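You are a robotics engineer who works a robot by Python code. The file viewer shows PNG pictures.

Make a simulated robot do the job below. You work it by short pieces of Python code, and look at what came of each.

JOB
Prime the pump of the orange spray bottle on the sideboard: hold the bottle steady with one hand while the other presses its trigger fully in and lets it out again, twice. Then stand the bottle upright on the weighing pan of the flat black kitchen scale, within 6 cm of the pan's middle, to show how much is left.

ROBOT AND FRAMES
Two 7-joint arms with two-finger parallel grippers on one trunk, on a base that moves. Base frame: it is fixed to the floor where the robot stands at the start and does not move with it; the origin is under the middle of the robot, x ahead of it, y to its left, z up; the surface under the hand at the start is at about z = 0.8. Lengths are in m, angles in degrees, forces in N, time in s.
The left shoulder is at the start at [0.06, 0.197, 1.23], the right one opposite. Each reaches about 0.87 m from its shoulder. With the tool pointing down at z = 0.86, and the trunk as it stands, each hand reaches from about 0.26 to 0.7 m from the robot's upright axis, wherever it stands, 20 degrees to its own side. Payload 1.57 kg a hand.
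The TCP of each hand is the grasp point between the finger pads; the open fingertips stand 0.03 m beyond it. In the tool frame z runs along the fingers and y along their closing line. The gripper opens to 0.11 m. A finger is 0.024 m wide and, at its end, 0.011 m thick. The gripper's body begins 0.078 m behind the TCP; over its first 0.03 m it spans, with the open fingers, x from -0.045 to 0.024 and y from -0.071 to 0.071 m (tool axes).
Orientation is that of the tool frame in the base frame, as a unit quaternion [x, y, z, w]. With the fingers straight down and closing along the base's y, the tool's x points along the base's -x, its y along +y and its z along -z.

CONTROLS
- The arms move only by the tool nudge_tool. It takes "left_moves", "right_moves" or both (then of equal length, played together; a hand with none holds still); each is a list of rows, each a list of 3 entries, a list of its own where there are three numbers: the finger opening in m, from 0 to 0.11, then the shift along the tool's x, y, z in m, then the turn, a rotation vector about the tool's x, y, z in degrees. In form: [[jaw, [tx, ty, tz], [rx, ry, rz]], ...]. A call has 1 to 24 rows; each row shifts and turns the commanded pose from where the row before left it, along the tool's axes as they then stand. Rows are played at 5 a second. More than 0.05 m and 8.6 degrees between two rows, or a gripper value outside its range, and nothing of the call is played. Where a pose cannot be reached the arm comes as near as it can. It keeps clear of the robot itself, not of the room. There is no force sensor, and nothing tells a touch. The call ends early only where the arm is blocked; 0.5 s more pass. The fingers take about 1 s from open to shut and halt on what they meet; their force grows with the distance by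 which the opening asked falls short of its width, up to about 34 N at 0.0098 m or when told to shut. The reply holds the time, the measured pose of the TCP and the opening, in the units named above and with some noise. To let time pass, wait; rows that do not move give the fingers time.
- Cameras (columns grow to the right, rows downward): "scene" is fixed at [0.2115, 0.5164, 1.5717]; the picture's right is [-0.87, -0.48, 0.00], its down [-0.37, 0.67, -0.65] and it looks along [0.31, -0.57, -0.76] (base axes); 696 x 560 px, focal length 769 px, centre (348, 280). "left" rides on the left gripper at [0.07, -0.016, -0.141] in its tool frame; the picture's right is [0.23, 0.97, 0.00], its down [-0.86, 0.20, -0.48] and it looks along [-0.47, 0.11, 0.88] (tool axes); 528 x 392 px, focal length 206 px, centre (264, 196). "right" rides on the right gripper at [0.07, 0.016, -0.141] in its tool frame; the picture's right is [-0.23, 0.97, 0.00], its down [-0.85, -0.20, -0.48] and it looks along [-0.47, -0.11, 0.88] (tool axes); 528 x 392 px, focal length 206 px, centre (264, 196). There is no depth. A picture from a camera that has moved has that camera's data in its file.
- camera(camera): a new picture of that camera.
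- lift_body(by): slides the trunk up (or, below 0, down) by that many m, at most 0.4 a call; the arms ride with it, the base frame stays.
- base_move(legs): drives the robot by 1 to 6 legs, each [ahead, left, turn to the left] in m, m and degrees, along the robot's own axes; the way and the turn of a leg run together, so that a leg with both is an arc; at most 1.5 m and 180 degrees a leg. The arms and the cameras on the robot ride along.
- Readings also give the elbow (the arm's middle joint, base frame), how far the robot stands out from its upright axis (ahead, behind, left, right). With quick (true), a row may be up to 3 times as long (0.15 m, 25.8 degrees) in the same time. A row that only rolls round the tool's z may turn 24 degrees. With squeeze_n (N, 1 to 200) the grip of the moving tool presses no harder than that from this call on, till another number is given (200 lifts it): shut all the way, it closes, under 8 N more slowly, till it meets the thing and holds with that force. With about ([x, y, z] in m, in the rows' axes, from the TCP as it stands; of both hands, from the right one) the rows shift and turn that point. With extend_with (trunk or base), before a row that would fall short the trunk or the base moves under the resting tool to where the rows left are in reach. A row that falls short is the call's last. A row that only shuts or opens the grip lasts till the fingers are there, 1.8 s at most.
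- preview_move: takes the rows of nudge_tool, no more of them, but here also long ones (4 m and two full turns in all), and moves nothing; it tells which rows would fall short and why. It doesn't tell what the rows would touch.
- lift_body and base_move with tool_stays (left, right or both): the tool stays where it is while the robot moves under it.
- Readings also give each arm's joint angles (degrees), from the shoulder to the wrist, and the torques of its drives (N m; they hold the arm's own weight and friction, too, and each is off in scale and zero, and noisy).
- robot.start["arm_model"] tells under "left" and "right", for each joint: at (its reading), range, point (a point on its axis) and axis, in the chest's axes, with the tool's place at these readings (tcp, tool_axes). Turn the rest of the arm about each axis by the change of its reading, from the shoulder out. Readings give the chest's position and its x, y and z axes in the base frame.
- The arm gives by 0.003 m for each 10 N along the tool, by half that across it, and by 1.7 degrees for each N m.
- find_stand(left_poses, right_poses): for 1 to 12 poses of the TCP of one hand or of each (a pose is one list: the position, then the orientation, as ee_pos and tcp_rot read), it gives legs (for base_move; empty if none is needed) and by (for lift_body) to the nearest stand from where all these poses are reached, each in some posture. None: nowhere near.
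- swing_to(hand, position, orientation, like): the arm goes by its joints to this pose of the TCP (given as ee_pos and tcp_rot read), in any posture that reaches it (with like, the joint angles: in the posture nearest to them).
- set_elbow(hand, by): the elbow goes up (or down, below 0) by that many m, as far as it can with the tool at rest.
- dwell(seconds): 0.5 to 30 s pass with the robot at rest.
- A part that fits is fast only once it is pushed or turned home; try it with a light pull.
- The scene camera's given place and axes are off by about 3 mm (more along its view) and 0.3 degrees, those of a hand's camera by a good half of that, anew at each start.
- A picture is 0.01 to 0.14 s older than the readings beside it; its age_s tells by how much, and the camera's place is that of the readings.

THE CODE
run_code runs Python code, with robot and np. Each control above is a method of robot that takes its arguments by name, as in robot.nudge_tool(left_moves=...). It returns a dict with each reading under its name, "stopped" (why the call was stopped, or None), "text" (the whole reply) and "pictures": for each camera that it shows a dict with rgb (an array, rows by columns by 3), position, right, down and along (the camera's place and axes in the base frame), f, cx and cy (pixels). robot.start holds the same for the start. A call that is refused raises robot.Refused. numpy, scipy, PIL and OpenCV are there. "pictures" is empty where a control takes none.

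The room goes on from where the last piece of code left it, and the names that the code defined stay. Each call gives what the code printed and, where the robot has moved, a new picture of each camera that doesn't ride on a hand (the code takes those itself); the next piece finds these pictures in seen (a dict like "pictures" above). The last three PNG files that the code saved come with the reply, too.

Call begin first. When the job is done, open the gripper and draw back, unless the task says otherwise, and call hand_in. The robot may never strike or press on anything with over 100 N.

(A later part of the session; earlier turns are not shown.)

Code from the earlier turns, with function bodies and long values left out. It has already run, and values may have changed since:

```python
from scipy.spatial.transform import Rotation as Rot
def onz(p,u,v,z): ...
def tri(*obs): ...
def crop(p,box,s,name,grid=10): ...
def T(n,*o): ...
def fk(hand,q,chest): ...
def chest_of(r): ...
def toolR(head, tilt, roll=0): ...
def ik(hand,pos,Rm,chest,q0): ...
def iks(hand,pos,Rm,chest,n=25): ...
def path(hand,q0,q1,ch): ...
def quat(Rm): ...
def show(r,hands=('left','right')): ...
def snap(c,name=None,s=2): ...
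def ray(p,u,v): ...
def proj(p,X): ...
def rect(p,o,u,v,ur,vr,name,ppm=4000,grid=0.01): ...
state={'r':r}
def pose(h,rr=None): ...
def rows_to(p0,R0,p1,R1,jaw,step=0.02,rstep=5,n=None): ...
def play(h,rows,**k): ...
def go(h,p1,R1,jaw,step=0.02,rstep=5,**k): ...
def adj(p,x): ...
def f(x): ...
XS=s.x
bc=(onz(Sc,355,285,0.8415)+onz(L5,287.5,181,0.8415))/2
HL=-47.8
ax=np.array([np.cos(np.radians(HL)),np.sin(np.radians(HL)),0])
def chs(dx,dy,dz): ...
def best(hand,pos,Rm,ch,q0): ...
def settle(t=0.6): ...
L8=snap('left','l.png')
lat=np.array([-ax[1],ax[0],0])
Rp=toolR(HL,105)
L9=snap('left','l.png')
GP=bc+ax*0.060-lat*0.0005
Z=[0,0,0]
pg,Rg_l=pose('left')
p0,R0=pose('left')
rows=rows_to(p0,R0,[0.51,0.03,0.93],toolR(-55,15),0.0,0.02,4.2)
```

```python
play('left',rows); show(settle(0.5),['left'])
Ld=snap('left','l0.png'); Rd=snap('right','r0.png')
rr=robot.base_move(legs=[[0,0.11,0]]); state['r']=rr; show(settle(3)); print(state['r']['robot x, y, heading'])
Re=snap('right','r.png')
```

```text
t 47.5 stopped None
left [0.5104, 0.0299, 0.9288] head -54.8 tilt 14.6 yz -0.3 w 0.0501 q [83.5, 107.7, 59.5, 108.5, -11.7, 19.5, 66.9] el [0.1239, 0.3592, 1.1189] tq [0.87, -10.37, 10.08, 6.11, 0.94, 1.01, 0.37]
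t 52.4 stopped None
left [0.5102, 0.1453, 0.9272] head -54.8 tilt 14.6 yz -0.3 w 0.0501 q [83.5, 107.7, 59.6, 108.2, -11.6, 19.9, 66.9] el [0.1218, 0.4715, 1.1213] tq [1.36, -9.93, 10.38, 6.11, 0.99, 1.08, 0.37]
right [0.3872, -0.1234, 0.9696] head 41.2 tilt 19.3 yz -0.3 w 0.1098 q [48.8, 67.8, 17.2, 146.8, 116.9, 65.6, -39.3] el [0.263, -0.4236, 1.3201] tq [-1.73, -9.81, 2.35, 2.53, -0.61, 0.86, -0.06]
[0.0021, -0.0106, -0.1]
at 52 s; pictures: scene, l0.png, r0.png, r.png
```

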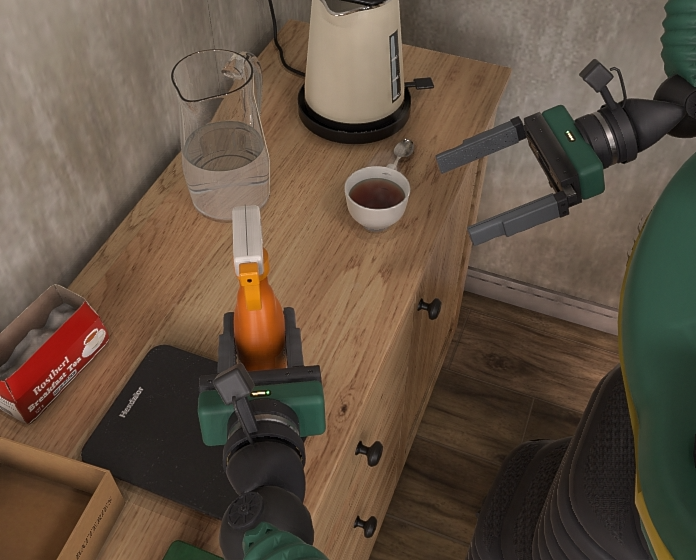

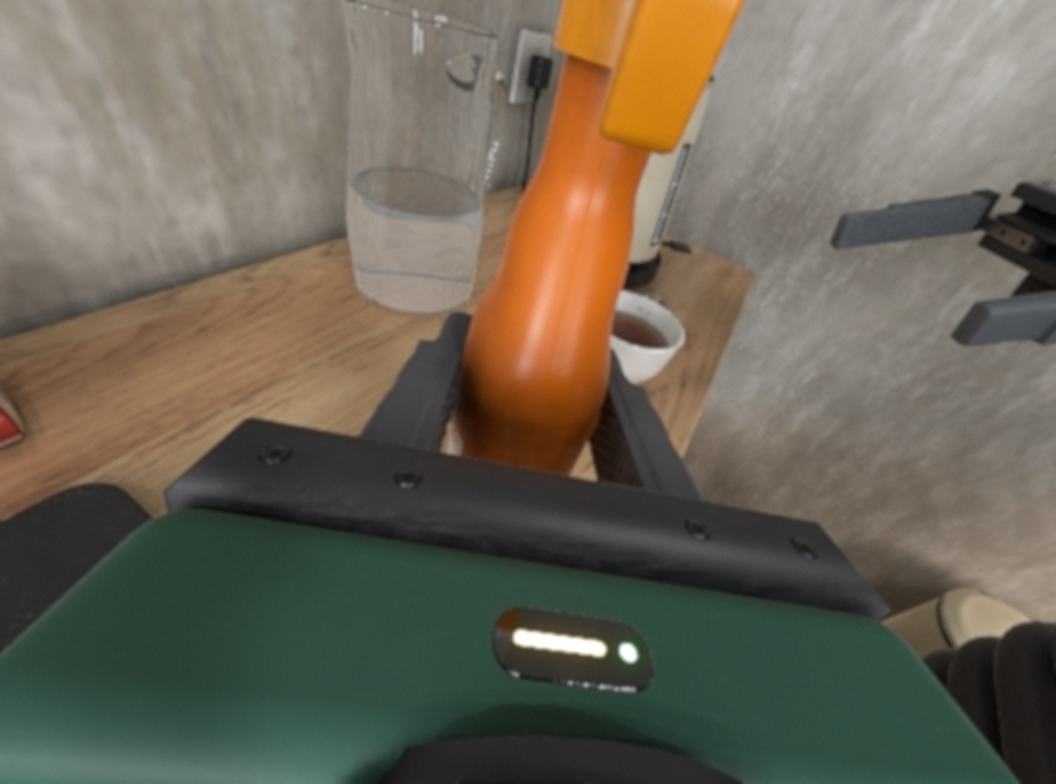

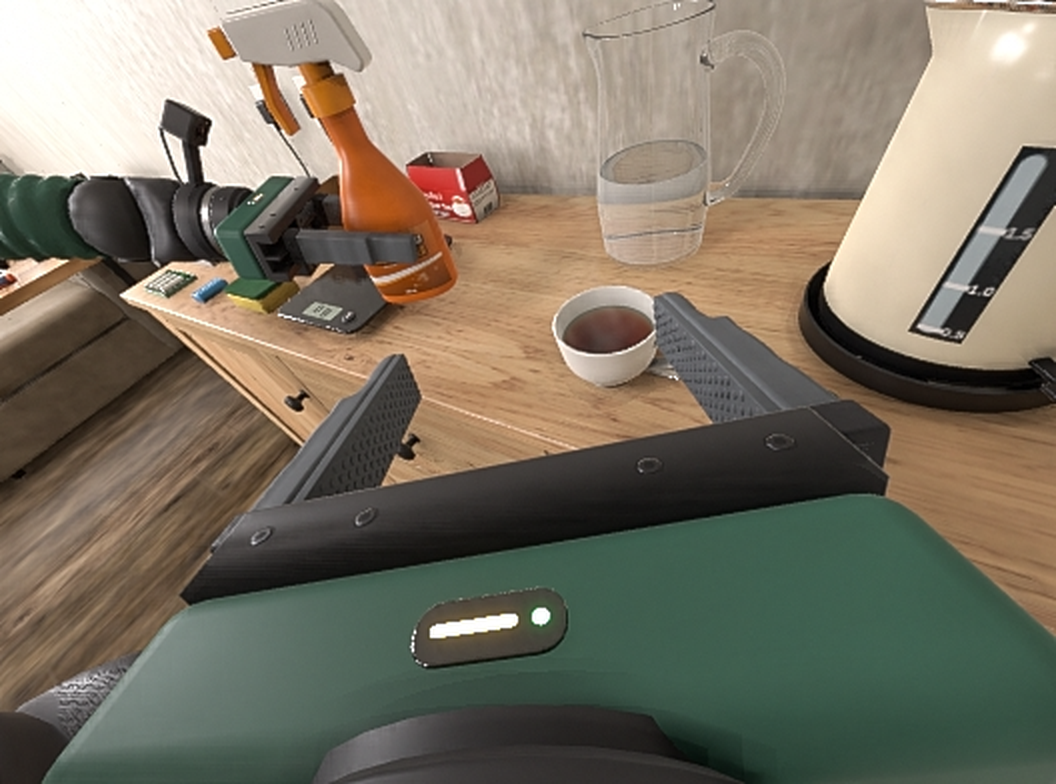

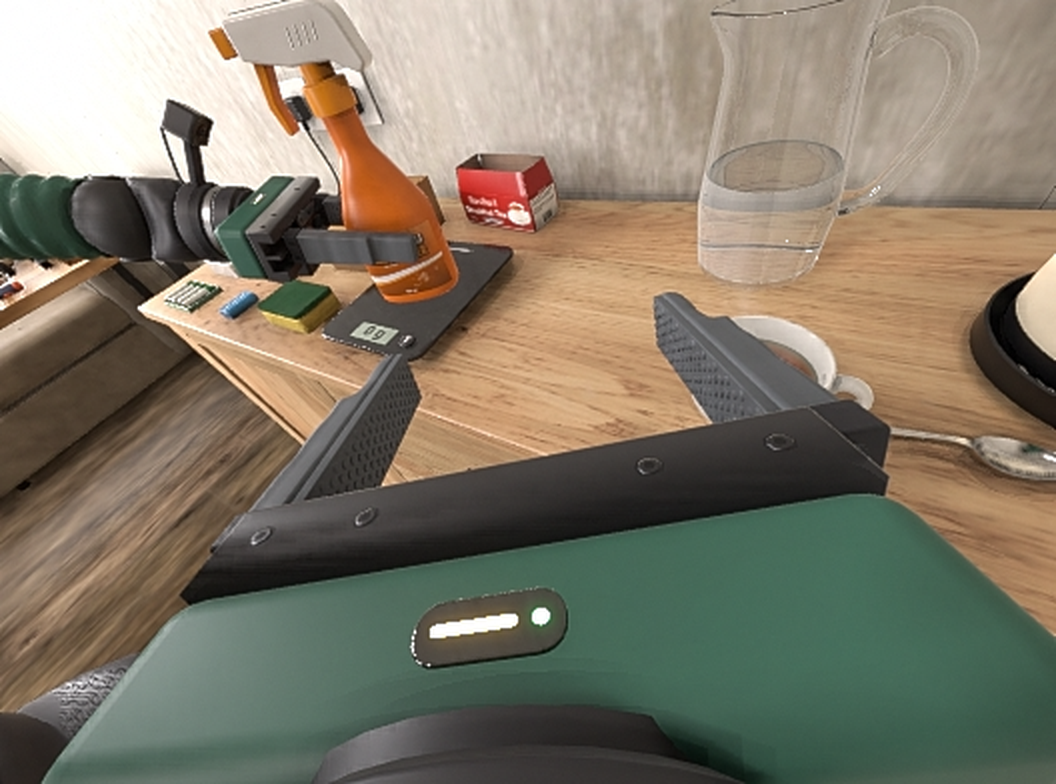

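```python
pl,Rl=pose('left'); nzd=-np.r_[Rl[:2,2]/np.linalg.norm(Rl[:2,2]),0]
rect(Re,pl,nzd,[0,0,1],(-0.07,0.09),(-0.09,0.18),'a.png',ppm=4000)
rect(Re,pl,nzd,[0,0,1],(-0.06,0.08),(0.06,0.17),'b.png',ppm=8000)
Se=adj(seen['scene'],XS)
rect(Se,pl,Rl[:,1],[0,0,1],(-0.07,0.07),(-0.09,0.22),'c.png',ppm=3000)
```

```text
at 52 s; pictures: a.png, b.png, c.png
```

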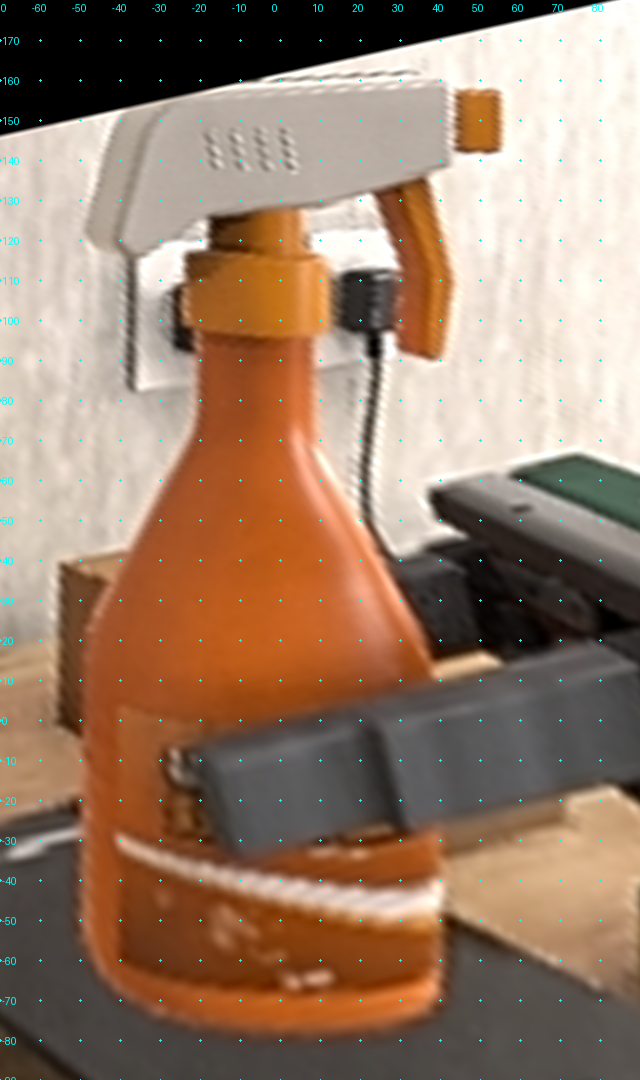

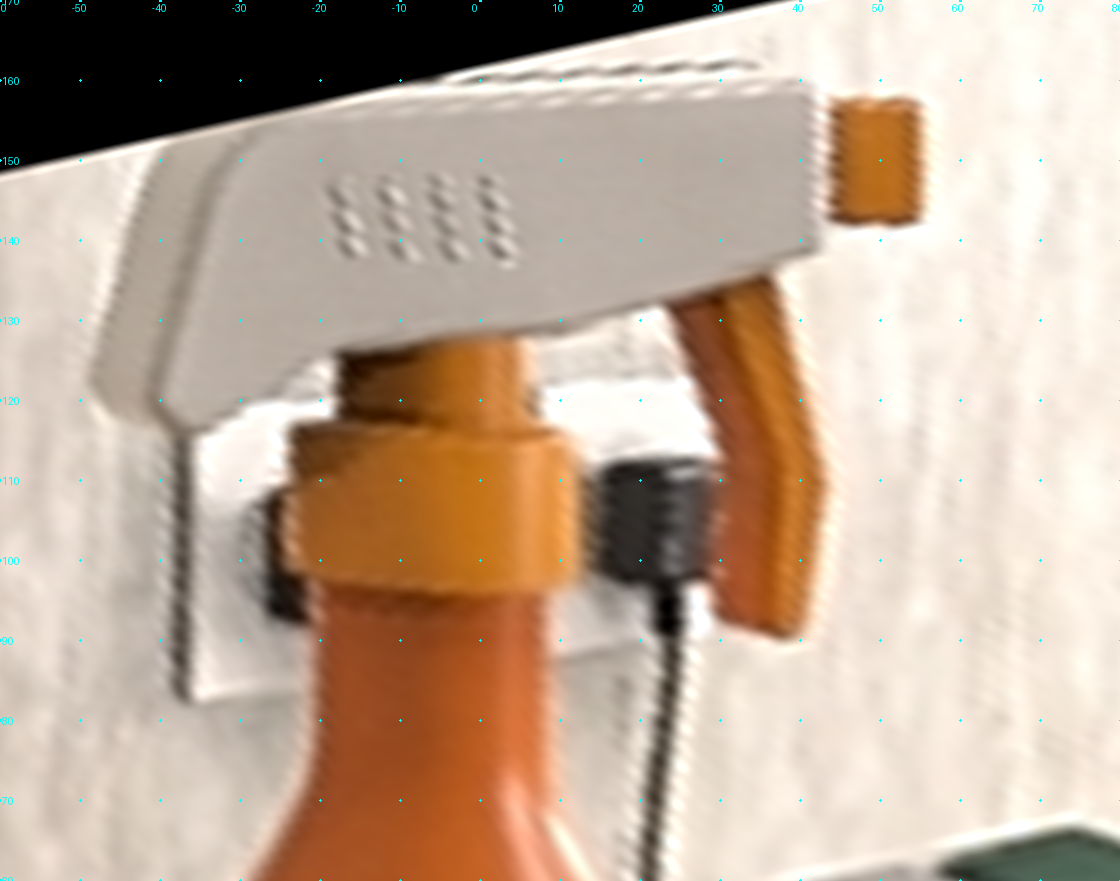

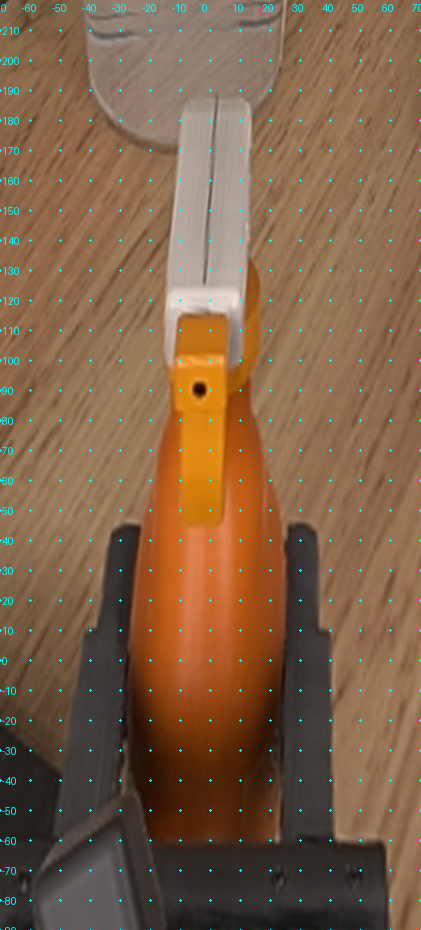

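```python
rr=robot.lift_body(by=-0.04); state['r']=rr; settle(1)
p0,R0=pose('left')
Wm=np.array([0.495,0.06,0.90]); Rs=toolR(-112,15.5)
rows=rows_to(p0,R0,Wm,Rs,0.0,0.02,4)
pv=robot.preview_move(left_moves=rows+rows_to(Wm,Rs,[0.495,0.05,0.858],Rs,0.0)); print(len(rows),pv['text'])
if 'every row' in pv['text']:
    play('left',rows); show(settle(1))
    go('left',[0.495,0.05,0.872],Rs,0.0,step=0.01); show(settle(1),['left'])
    Rf=snap('right','r.png')
```

```text
15 every row is in reach
t 59.6 stopped None
left [0.4957, 0.0601, 0.8984] head -111.5 tilt 15.3 yz 0.1 w 0.0501 q [39.3, 103.1, 65.8, 59.4, -12.7, 81.9, 63.7] el [0.3113, 0.3541, 1.1087] tq [0.58, -17.46, 9.11, 1.96, 2.42, 1.15, 0.33]
right [0.3869, -0.1224, 0.9292] head 40.9 tilt 19.4 yz -0.3 w 0.1098 q [48.8, 68.1, 17.0, 146.8, 116.8, 65.8, -39.5] el [0.2649, -0.4246, 1.2793] tq [-1.67, -9.96, 2.0, 2.19, -0.66, 0.91, -0.01]
t 61.6 stopped None
left [0.4957, 0.0505, 0.873] head -112.1 tilt 15.7 yz -0.2 w 0.0501 q [36.5, 106.8, 66.6, 54.7, -15.0, 82.6, 62.1] el [0.3133, 0.3353, 1.0881] tq [0.98, -17.04, 8.83, 2.21, 2.45, 1.16, 0.38]
at 62 s; pictures: scene, r.png
```

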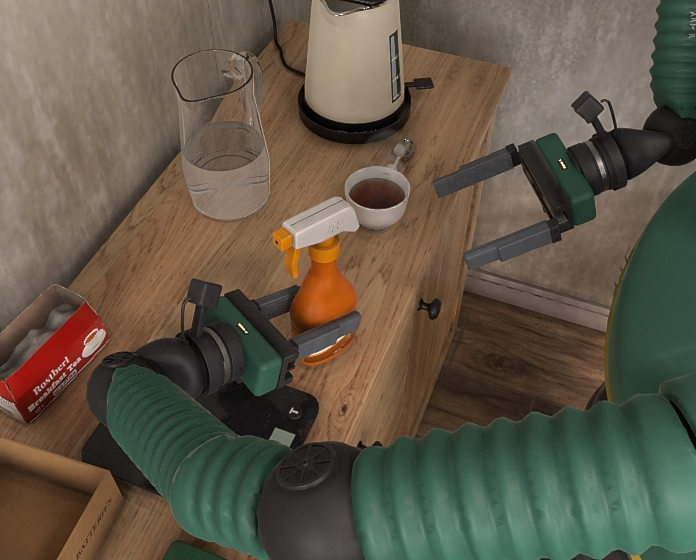

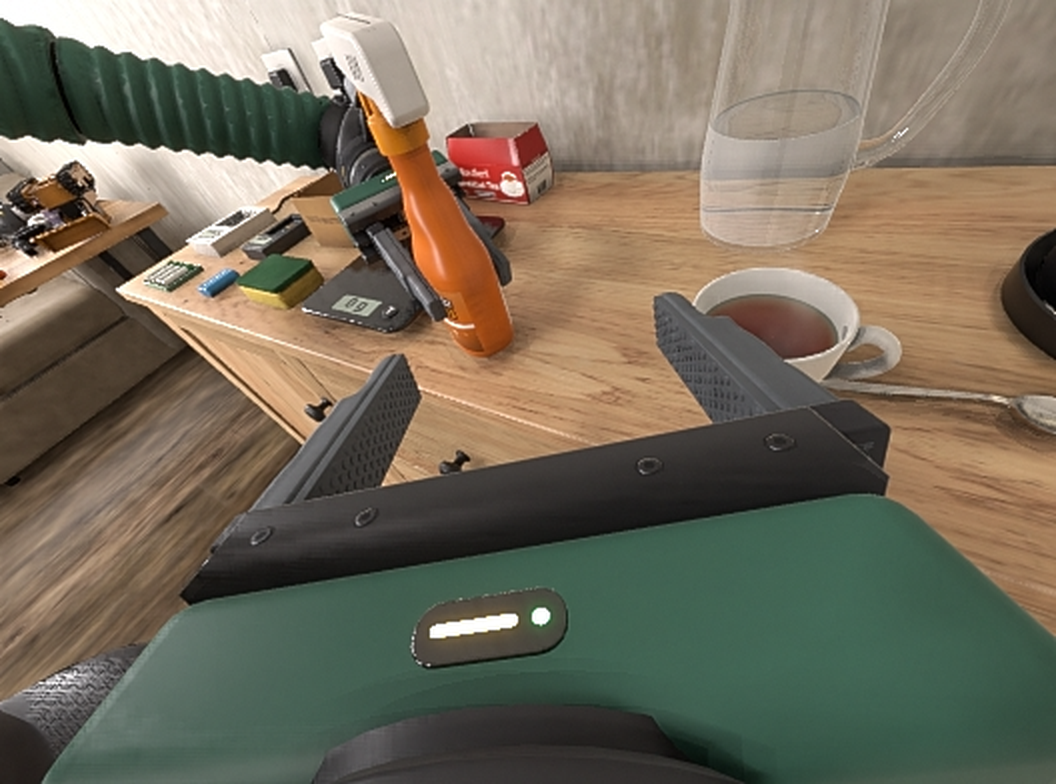

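```python
def wstep(h,dw,jaw,**k):
    _,Rm=pose(h); return play(h,[[jaw,(Rm.T@np.array(dw)).tolist(),Z]],**k)
def tq(h,n=3):
    a=[];p=[]
    for i in range(n):
        rr=robot.camera(camera=h) if False else settle(0.5); a.append(rr[h+'_joint torques']); p.append(rr[h+'_ee_pos'])
    return np.mean(a,0),np.mean(p,0)
t0,p_=tq('left',2); print(t0,p_)
for dz in [0.005,0.003,0.002,0.0015,0.0015,0.0015,0.0015,0.0015]:
    wstep('left',[0,0,-dz],0.0); t,p_=tq('left',1); print(dz,p_,t-t0)
    if t[4]<t0[4]-0.5: break
```

```text
[  0.71  -16.865   8.845   2.36    2.37    1.225   0.3  ] [0.4957 0.0505 0.873 ]
0.005 [0.4954 0.0503 0.8686] [ 0.15  -0.235  0.375 -0.26   0.05  -0.015  0.08 ]
0.003 [0.4951 0.0502 0.8664] [ 0.11   1.185 -1.515 -0.12  -0.83  -0.435  0.07 ]
at 65 s; pictures: scene
```

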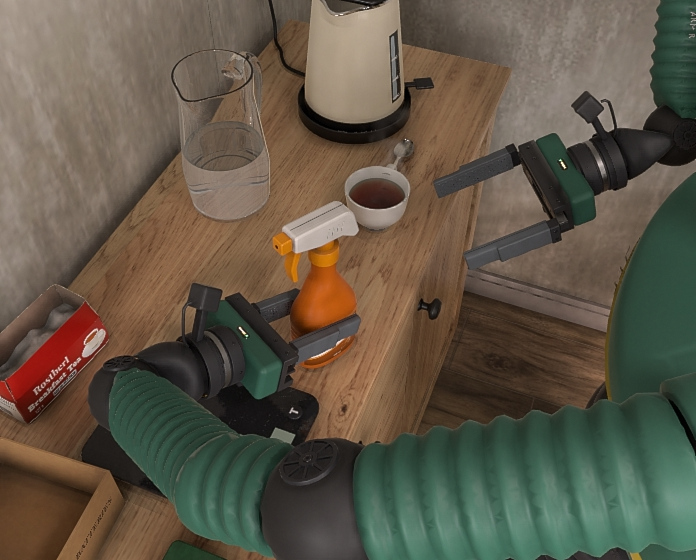

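```python
play('left',[[0.046,Z,Z],[0.05,Z,Z],[0.054,Z,Z],[0.058,Z,Z],[0.066,Z,Z],[0.08,Z,Z],[0.09,Z,Z]]); show(settle(1),['left'])
Lg=snap('left','l.png'); Rg_=snap('right','r.png')
```

```text
t 67.9 stopped None
left [0.4941, 0.0494, 0.8662] head -112.5 tilt 15.6 yz 0.0 w 0.09 q [35.1, 107.8, 66.2, 52.0, -14.7, 83.7, 61.1] el [0.3213, 0.3292, 1.088] tq [0.97, -15.79, 6.59, 1.48, 1.28, 0.62, 0.38]
at 68 s; pictures: scene, l.png, r.png
```

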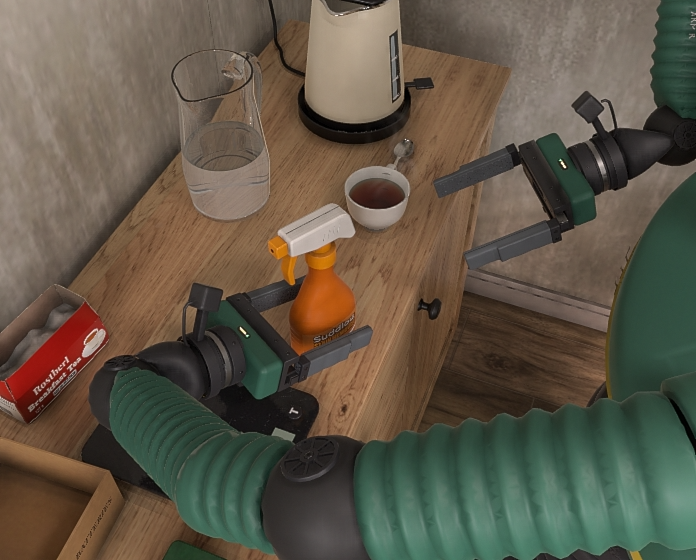

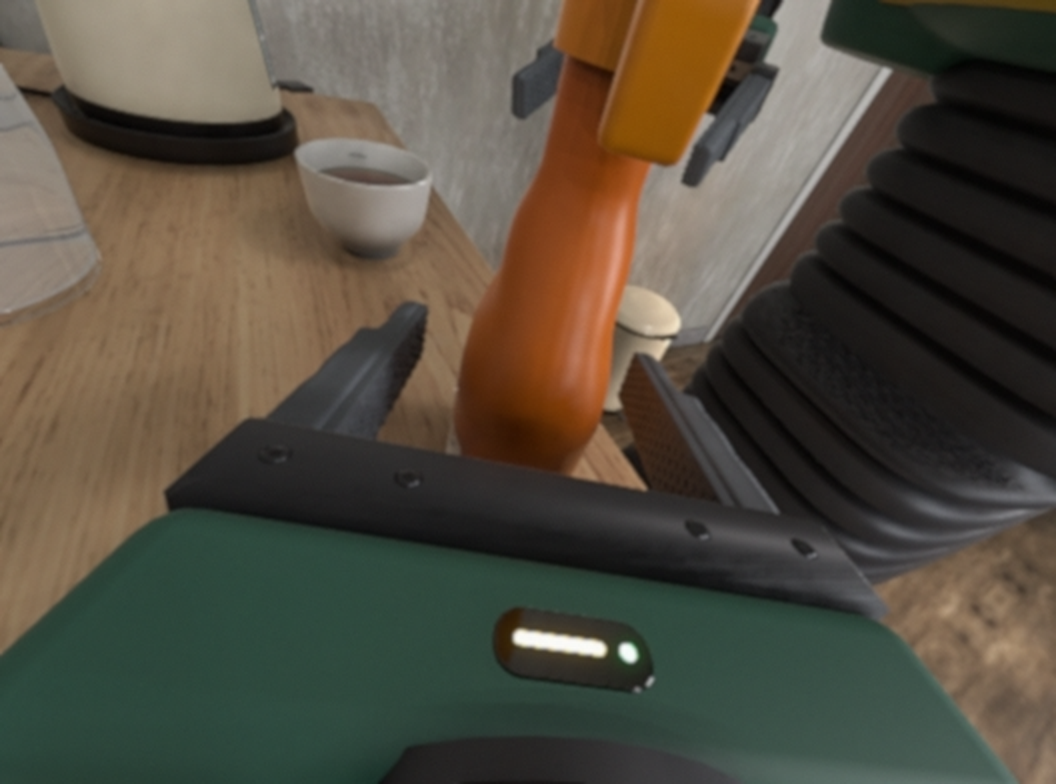

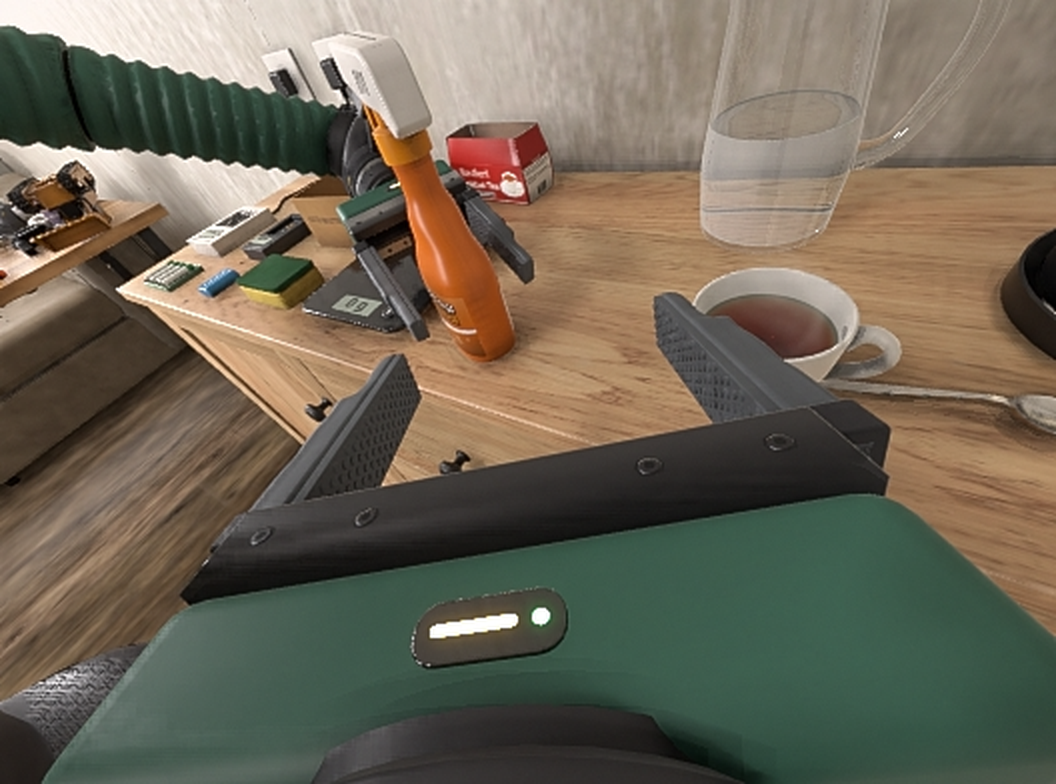

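```python
p0,R0=pose('left'); pset=p0.copy()
Wa=p0-R0[:,2]*0.045; Wb=p0-R0[:,2]*0.095; Ra=toolR(-108,15); Rb_=toolR(-98,15)
Wc=np.array([0.50,0.21,0.965]); Rc=toolR(-78,5)
rows=[[0.11,Z,Z]]+rows_to(p0,R0,Wa,Ra,0.11,0.012)+rows_to(Wa,Ra,Wb,Rb_,0.11,0.015,3)+rows_to(Wb,Rb_,Wc,Rc,0.11,0.02,4)
pv=robot.preview_move(left_moves=rows); print(len(rows),pv['text'])
if 'every row' in pv['text']:
    play('left',rows); show(settle(1))
    Lh=snap('left','l.png'); Rh=snap('right'); Sh=adj(snap('scene'),XS)
    crop(Sh,(250,190,380,380),5,'a.png'); crop(Rh,(145,5,275,190),6,'b.png')
```

```text
15 every row is in reach
t 73.3 stopped None
left [0.4996, 0.2117, 0.9649] head -78.0 tilt 5.0 yz -0.2 w 0.1098 q [76.1, 101.8, 67.9, 83.7, -5.4, 66.0, 66.8] el [0.16, 0.4719, 1.1124] tq [1.58, -13.46, 8.79, 2.58, 1.29, 0.57, 0.36]
right [0.3861, -0.1224, 0.9288] head 41.2 tilt 19.2 yz -0.2 w 0.1098 q [48.8, 67.4, 17.2, 147.1, 117.0, 65.6, -39.2] el [0.2645, -0.4263, 1.2773] tq [-1.39, -10.46, 1.68, 1.82, -0.61, 0.97, 0.05]
at 73 s; pictures: scene, l.png, a.png, b.png
```

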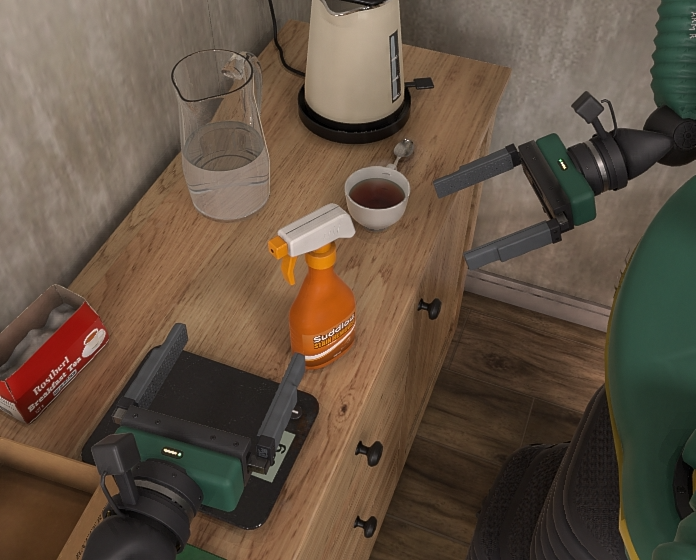

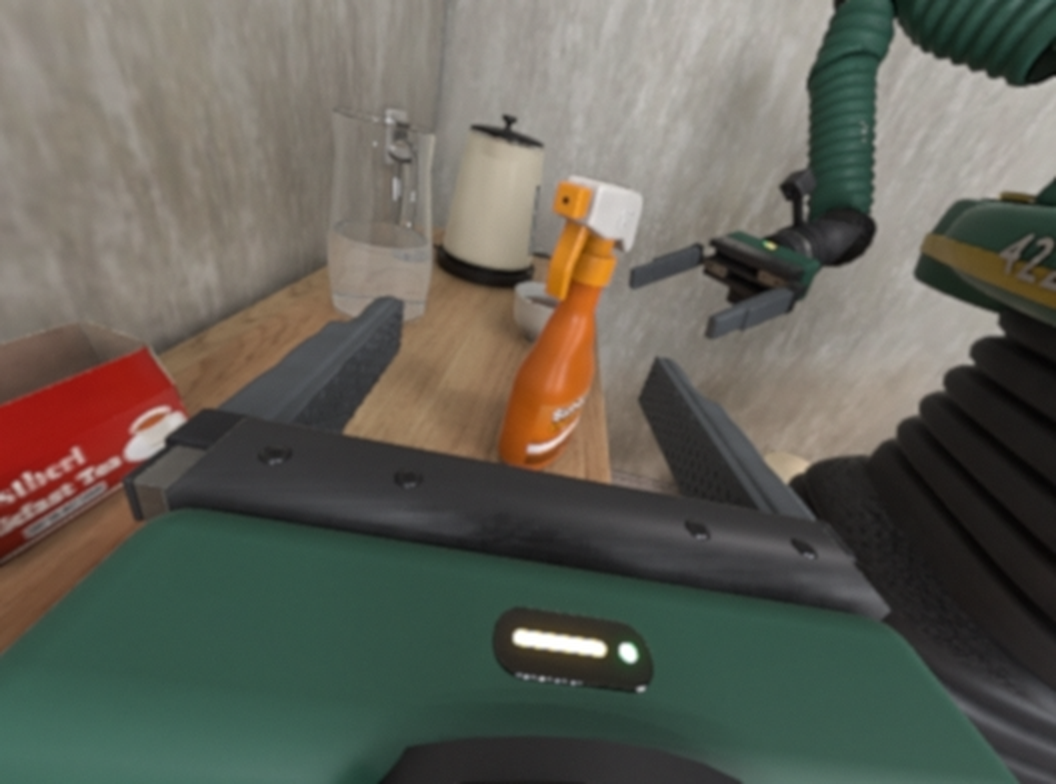

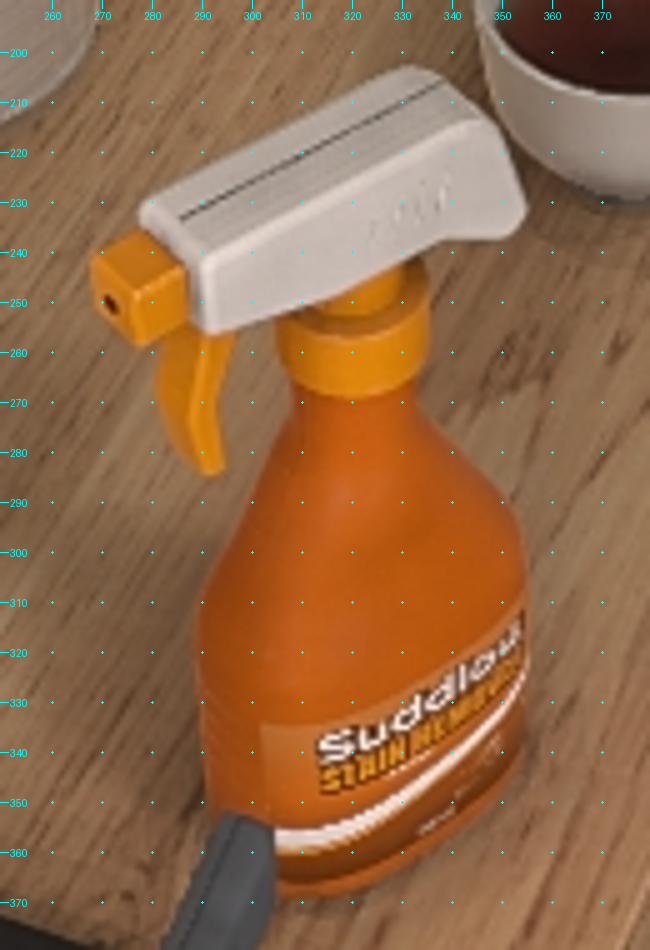

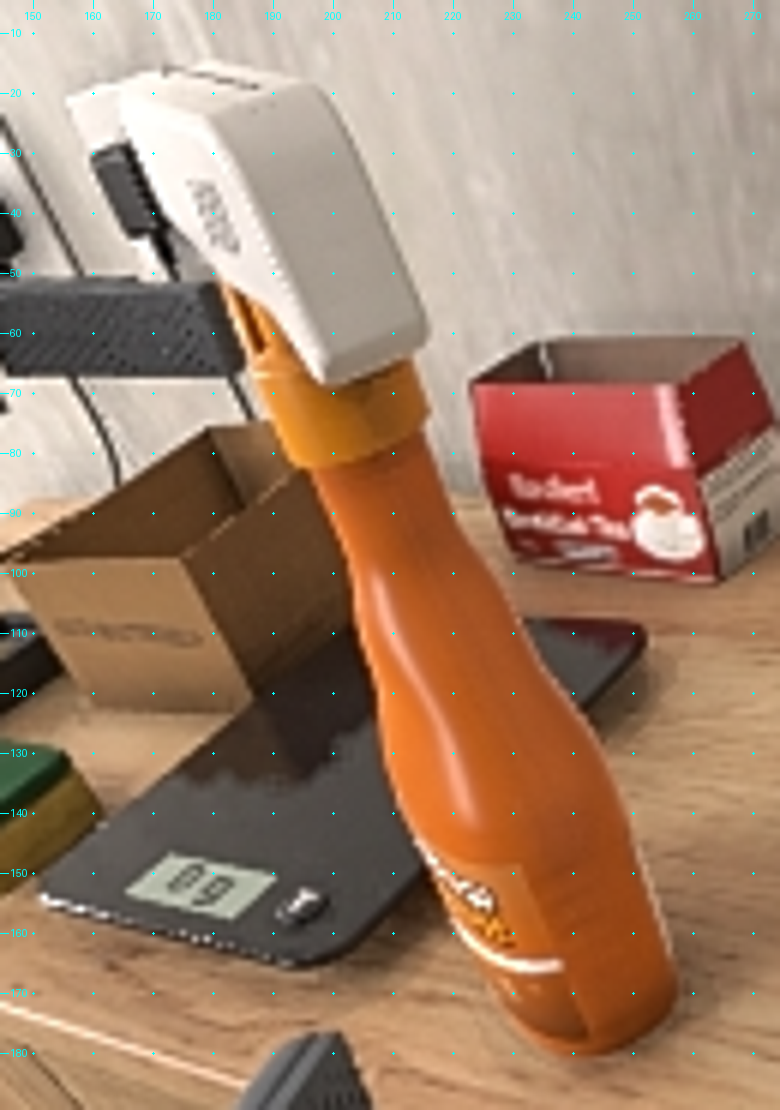

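```python
sf2=T('seam front',(Sh,285.3,233.5),(Rh,171.5,16)); sr2=T('seam rear',(Sh,337.5,206.5),(Rh,187.5,19))
print(onz(Sh,285.3,233.5,1.0248),onz(Sh,337.5,206.5,1.0221))
T('nozzle',(Sh,271.5,250),(Lh,283,100))
a_,b_=onz(Sh,285.3,233.5,1.0248),onz(Sh,337.5,206.5,1.0221)
d=a_-b_; H2=np.degrees(np.arctan2(d[1],d[0])); u2=np.r_[d[:2]/np.linalg.norm(d[:2]),0]
B2=np.r_[((b_+sr2)/2+u2*0.022)[:2],0]; print(H2,B2,pset)
H2=67.3
Rg=toolR(H2,15); G=np.array([B2[0],B2[1],0.864])
pre=G-Rg[:,2]*0.095+[0,0,0.02]
p0,R0=pose('right')
rows=rows_to(p0,R0,pre,Rg,0.10,0.015,3)
print(pre,robot.preview_move(right_moves=rows+rows_to(pre,Rg,G,Rg,0.10))['text'])
# clearance of gripper body corners to the cup (rim z 0.865, r 0.045)
for s_ in np.linspace(0,1,6):
    pp=p0*(1-s_)+pre*s_; Rr=R0@Rot.from_rotvec(Rot.from_matrix(R0.T@Rg).as_rotvec()*s_).as_matrix()
    c=[pp+Rr@[x,y,z] for x in(-0.045,) for y in(0.071,) for z in(-0.078,-0.14)]+[pp+Rr@[-0.012,0.066,0.03]]
    print(np.round(c,3).tolist())
```

```text
seam front [0.5102 0.0862 1.0252] [array([0.3, 0.6]), array([ 0.2, -0.6])]
seam rear [0.4862 0.0256 1.022 ] [array([0.1, 0.2]), array([ 0.1, -0.2])]
[0.5112 0.0852 1.0248] [0.4864 0.0255 1.0221]
nozzle [0.5167 0.1018 1.013 ] [array([0.9, 0.6]), array([-0.6, -0.7])]
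67.42350012064273 [0.4947 0.0458 0.    ] [0.4941 0.0494 0.8662]
[ 0.4593 -0.0388  0.9086] every row is in reach
[[0.366, -0.234, 0.912], [0.322, -0.273, 0.932], [0.448, -0.156, 0.907]]
[[0.391, -0.218, 0.906], [0.351, -0.261, 0.926], [0.465, -0.133, 0.904]]
[[0.416, -0.202, 0.901], [0.38, -0.248, 0.919], [0.483, -0.11, 0.9]]
[[0.441, -0.184, 0.896], [0.409, -0.234, 0.913], [0.499, -0.087, 0.896]]
[[0.466, -0.166, 0.89], [0.439, -0.219, 0.907], [0.515, -0.064, 0.893]]
[[0.491, -0.146, 0.885], [0.468, -0.202, 0.901], [0.53, -0.04, 0.889]]
at 73 s; pictures: scene
```

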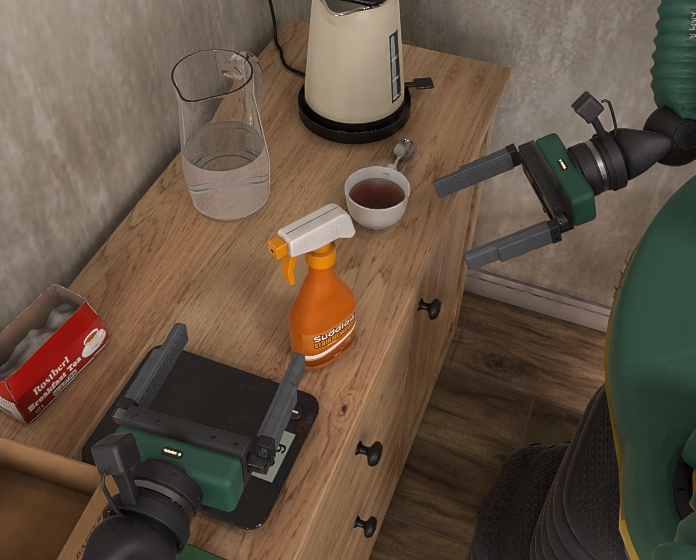

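```python
play('right',rows); show(settle(0.7),['right'])
Ri=snap('right','r.png')
rect(Ri,B2,Rg[:,1],[0,0,1],(-0.07,0.07),(0.76,1.04),'a.png',ppm=3000)
```

```text
t 76.3 stopped None
right [0.4593, -0.0393, 0.9102] head 67.1 tilt 15.3 yz -0.1 w 0.1 q [34.0, 70.4, 23.7, 118.7, 92.4, 52.4, -8.0] el [0.3177, -0.3609, 1.264] tq [-1.35, -12.65, 3.17, -0.52, -0.04, 1.2, -0.01]
at 76 s; pictures: scene, r.png, a.png
```

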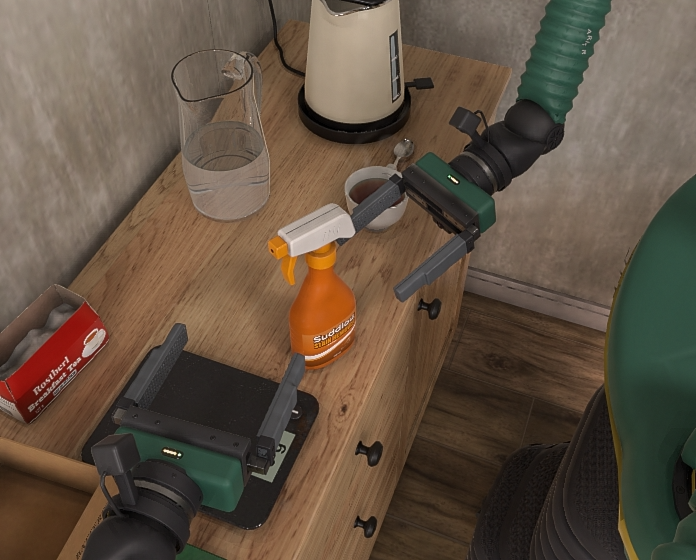

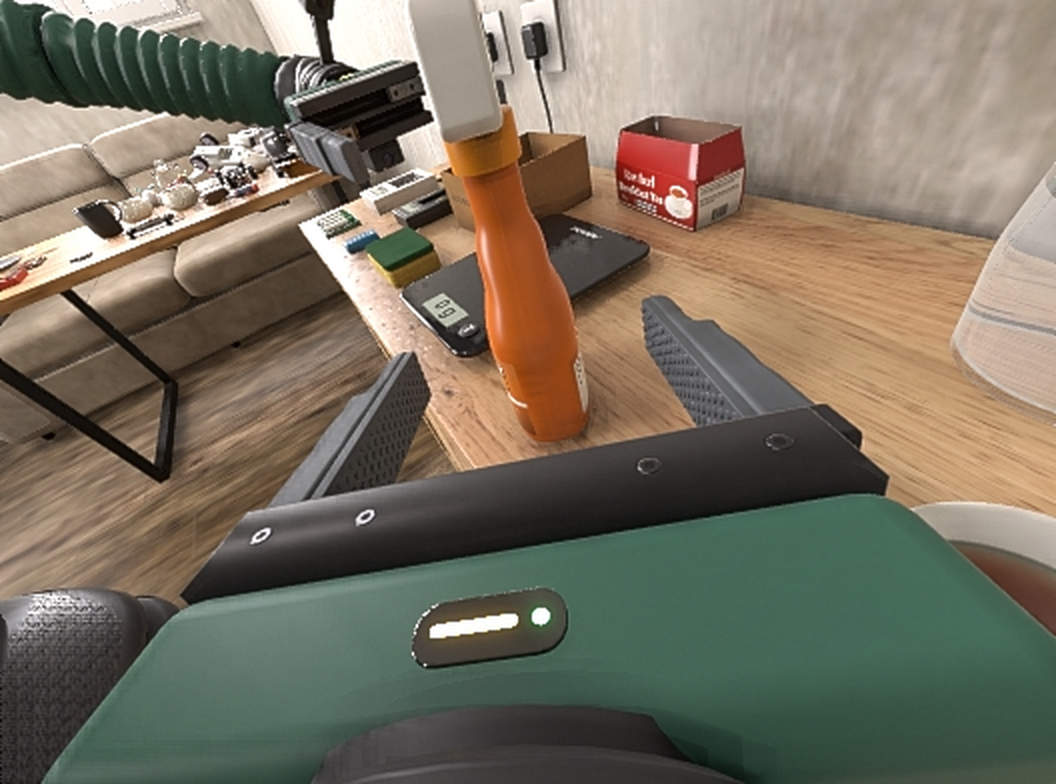

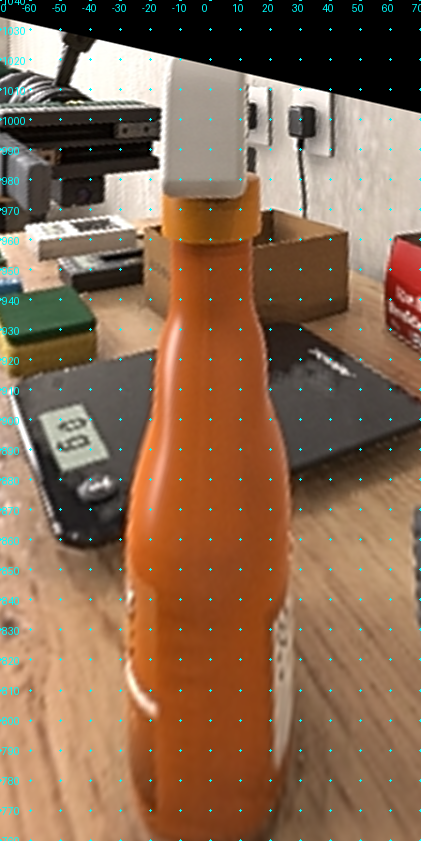

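```python
G=np.array([B2[0],B2[1],0.865])+Rg[:,1]*0.0003
mid=G-Rg[:,2]*0.04+[0,0,0.012]
p0,R0=pose('right')
play('right',rows_to(p0,R0,mid,Rg,0.09,0.012)+rows_to(mid,Rg,G,Rg,0.09,0.01)); show(settle(0.7),['right'])
Rj=snap('right','r0.png')
rr=play('right',[[0.075,Z,Z],[0.062,Z,Z],[0.056,Z,Z],[0.051,Z,Z],[0.046,Z,Z],[0.0,Z,Z]],squeeze_n=34); show(settle(0.5),['right'])
Rk=snap('right','r.png'); Lk=snap('left','l.png')
pgR,RgR=pose('right')
```

```text
t 79.7 stopped None
right [0.4946, 0.046, 0.8648] head 67.2 tilt 15.0 yz 0.2 w 0.09 q [23.3, 82.2, 29.3, 105.5, 101.3, 47.2, -11.7] el [0.3526, -0.3131, 1.2002] tq [-1.38, -13.56, 4.2, -0.46, -0.1, 1.23, 0.0]
t 82.6 stopped None
right [0.4953, 0.046, 0.8652] head 67.4 tilt 14.9 yz 0.2 w 0.0501 q [23.4, 82.2, 29.2, 105.4, 101.1, 47.3, -11.7] el [0.3526, -0.3131, 1.2002] tq [-0.6, -13.28, 2.76, -1.72, 0.26, 0.69, 0.05]
at 83 s; pictures: scene, r0.png, r.png, l.png
```

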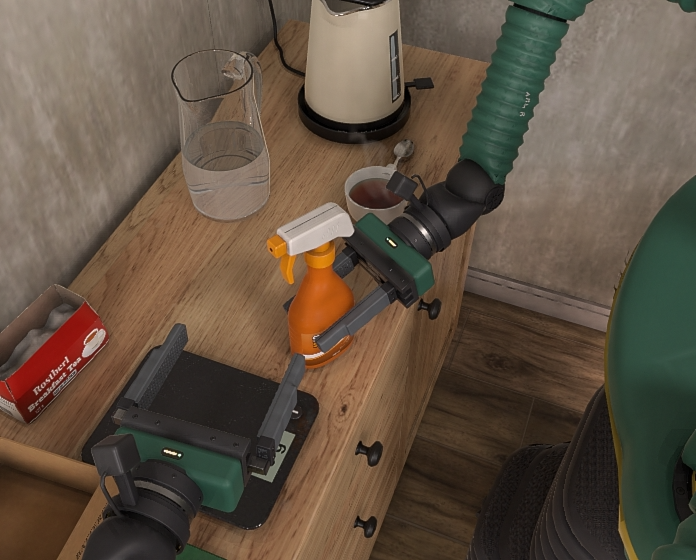

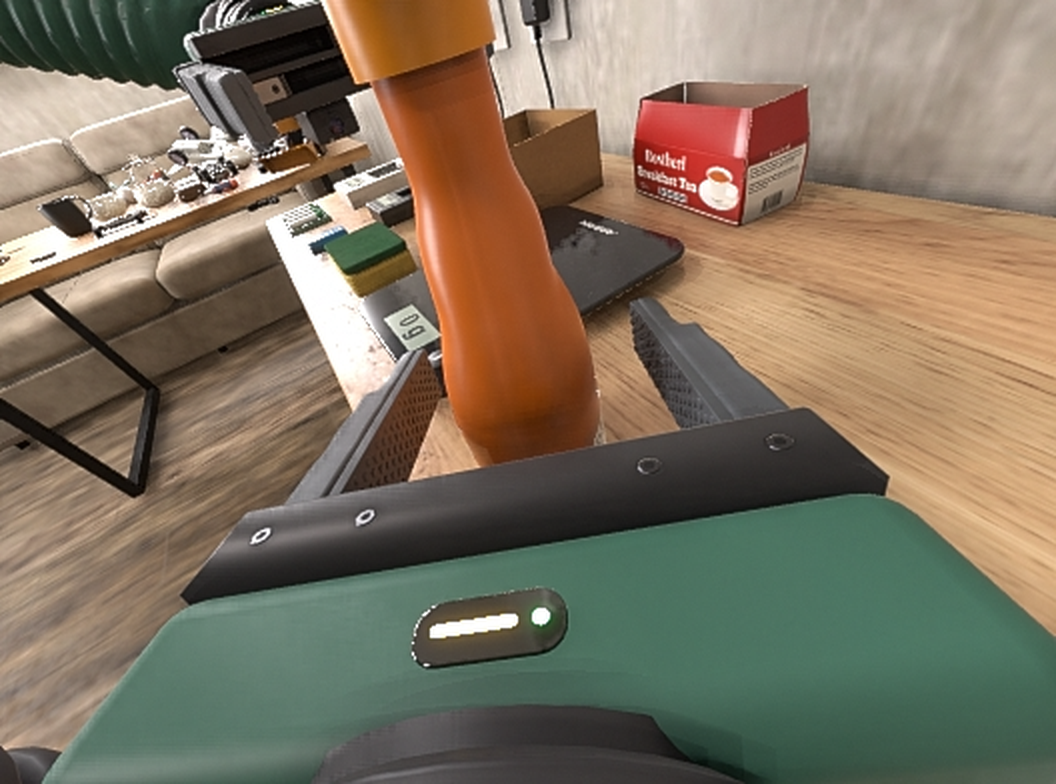

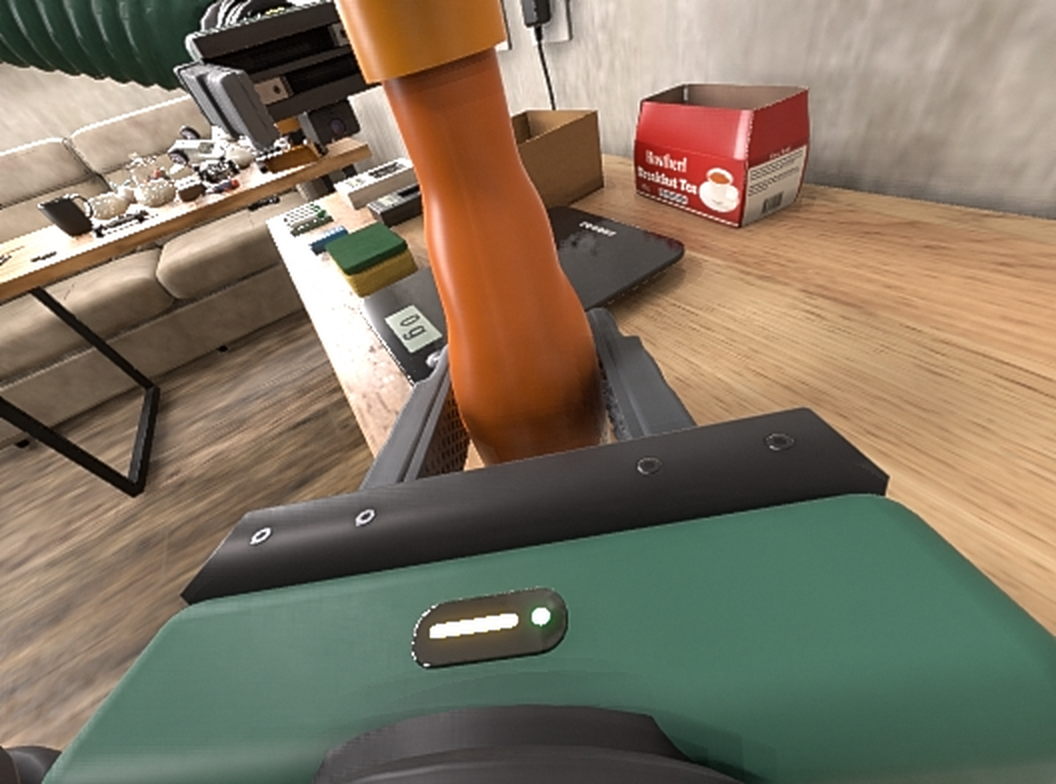

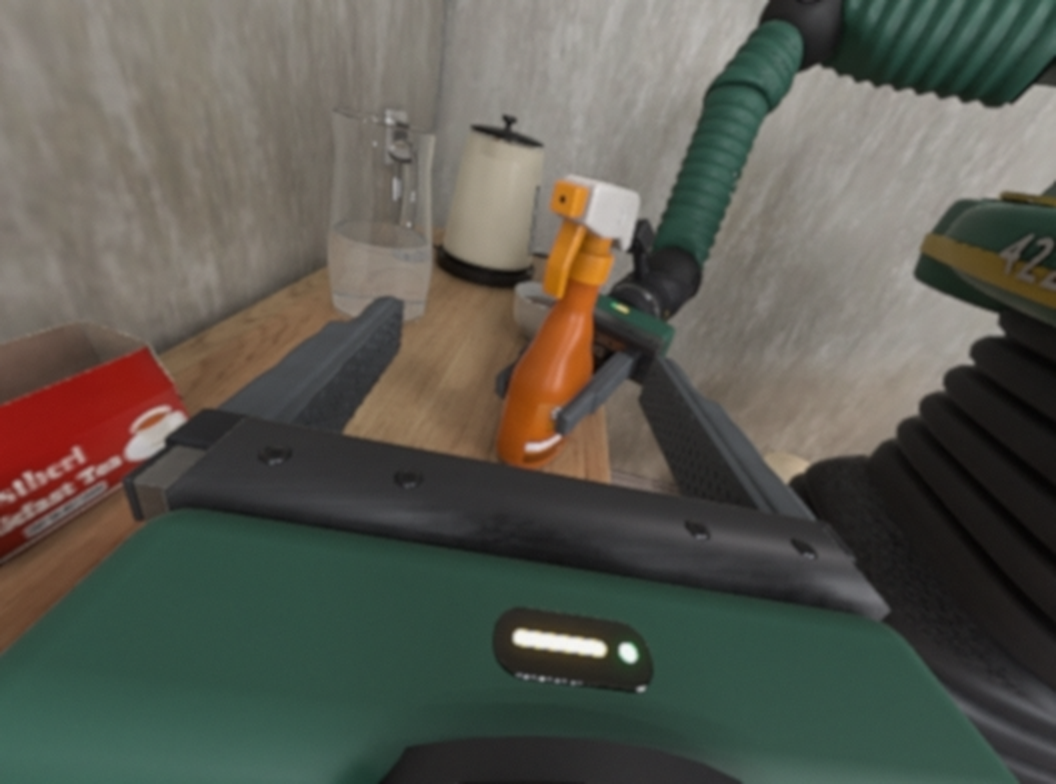

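```python
HP=14.0; Rh_=toolR(HP,15); PP=np.array([0.535,0.015,0.865])
p0,R0=pose('right'); up=p0+[0,0,0.02]
rows=rows_to(p0,R0,up,R0,0.0,0.007)+rows_to(up,R0,PP+[0,0,0.02],Rh_,0.0,0.02,3.5)+rows_to(PP+[0,0,0.02],Rh_,PP+[0,0,0.007],Rh_,0.0,0.007)
pv=robot.preview_move(right_moves=rows); print(len(rows),pv['text'])
if 'every row' in pv['text']:
    play('right',rows); show(settle(1))
    Rl_=snap('right','r.png'); Ll=snap('left','l.png')
```

```text
21 every row is in reach
t 88.4 stopped None
left [0.5, 0.2121, 0.9645] head -78.1 tilt 4.9 yz -0.2 w 0.1098 q [76.2, 101.9, 67.8, 83.8, -5.5, 65.9, 66.7] el [0.1629, 0.4709, 1.1149] tq [1.08, -13.69, 8.92, 2.82, 1.33, 0.6, 0.3]
right [0.5357, 0.0132, 0.8713] head 14.2 tilt 15.0 yz -0.1 w 0.0501 q [25.0, 103.2, 49.6, 115.8, 160.3, 83.1, -62.7] el [0.3398, -0.3084, 1.0988] tq [-1.11, -12.52, 7.58, 2.14, -2.19, 1.09, 0.02]
at 88 s; pictures: scene, r.png, l.png
```

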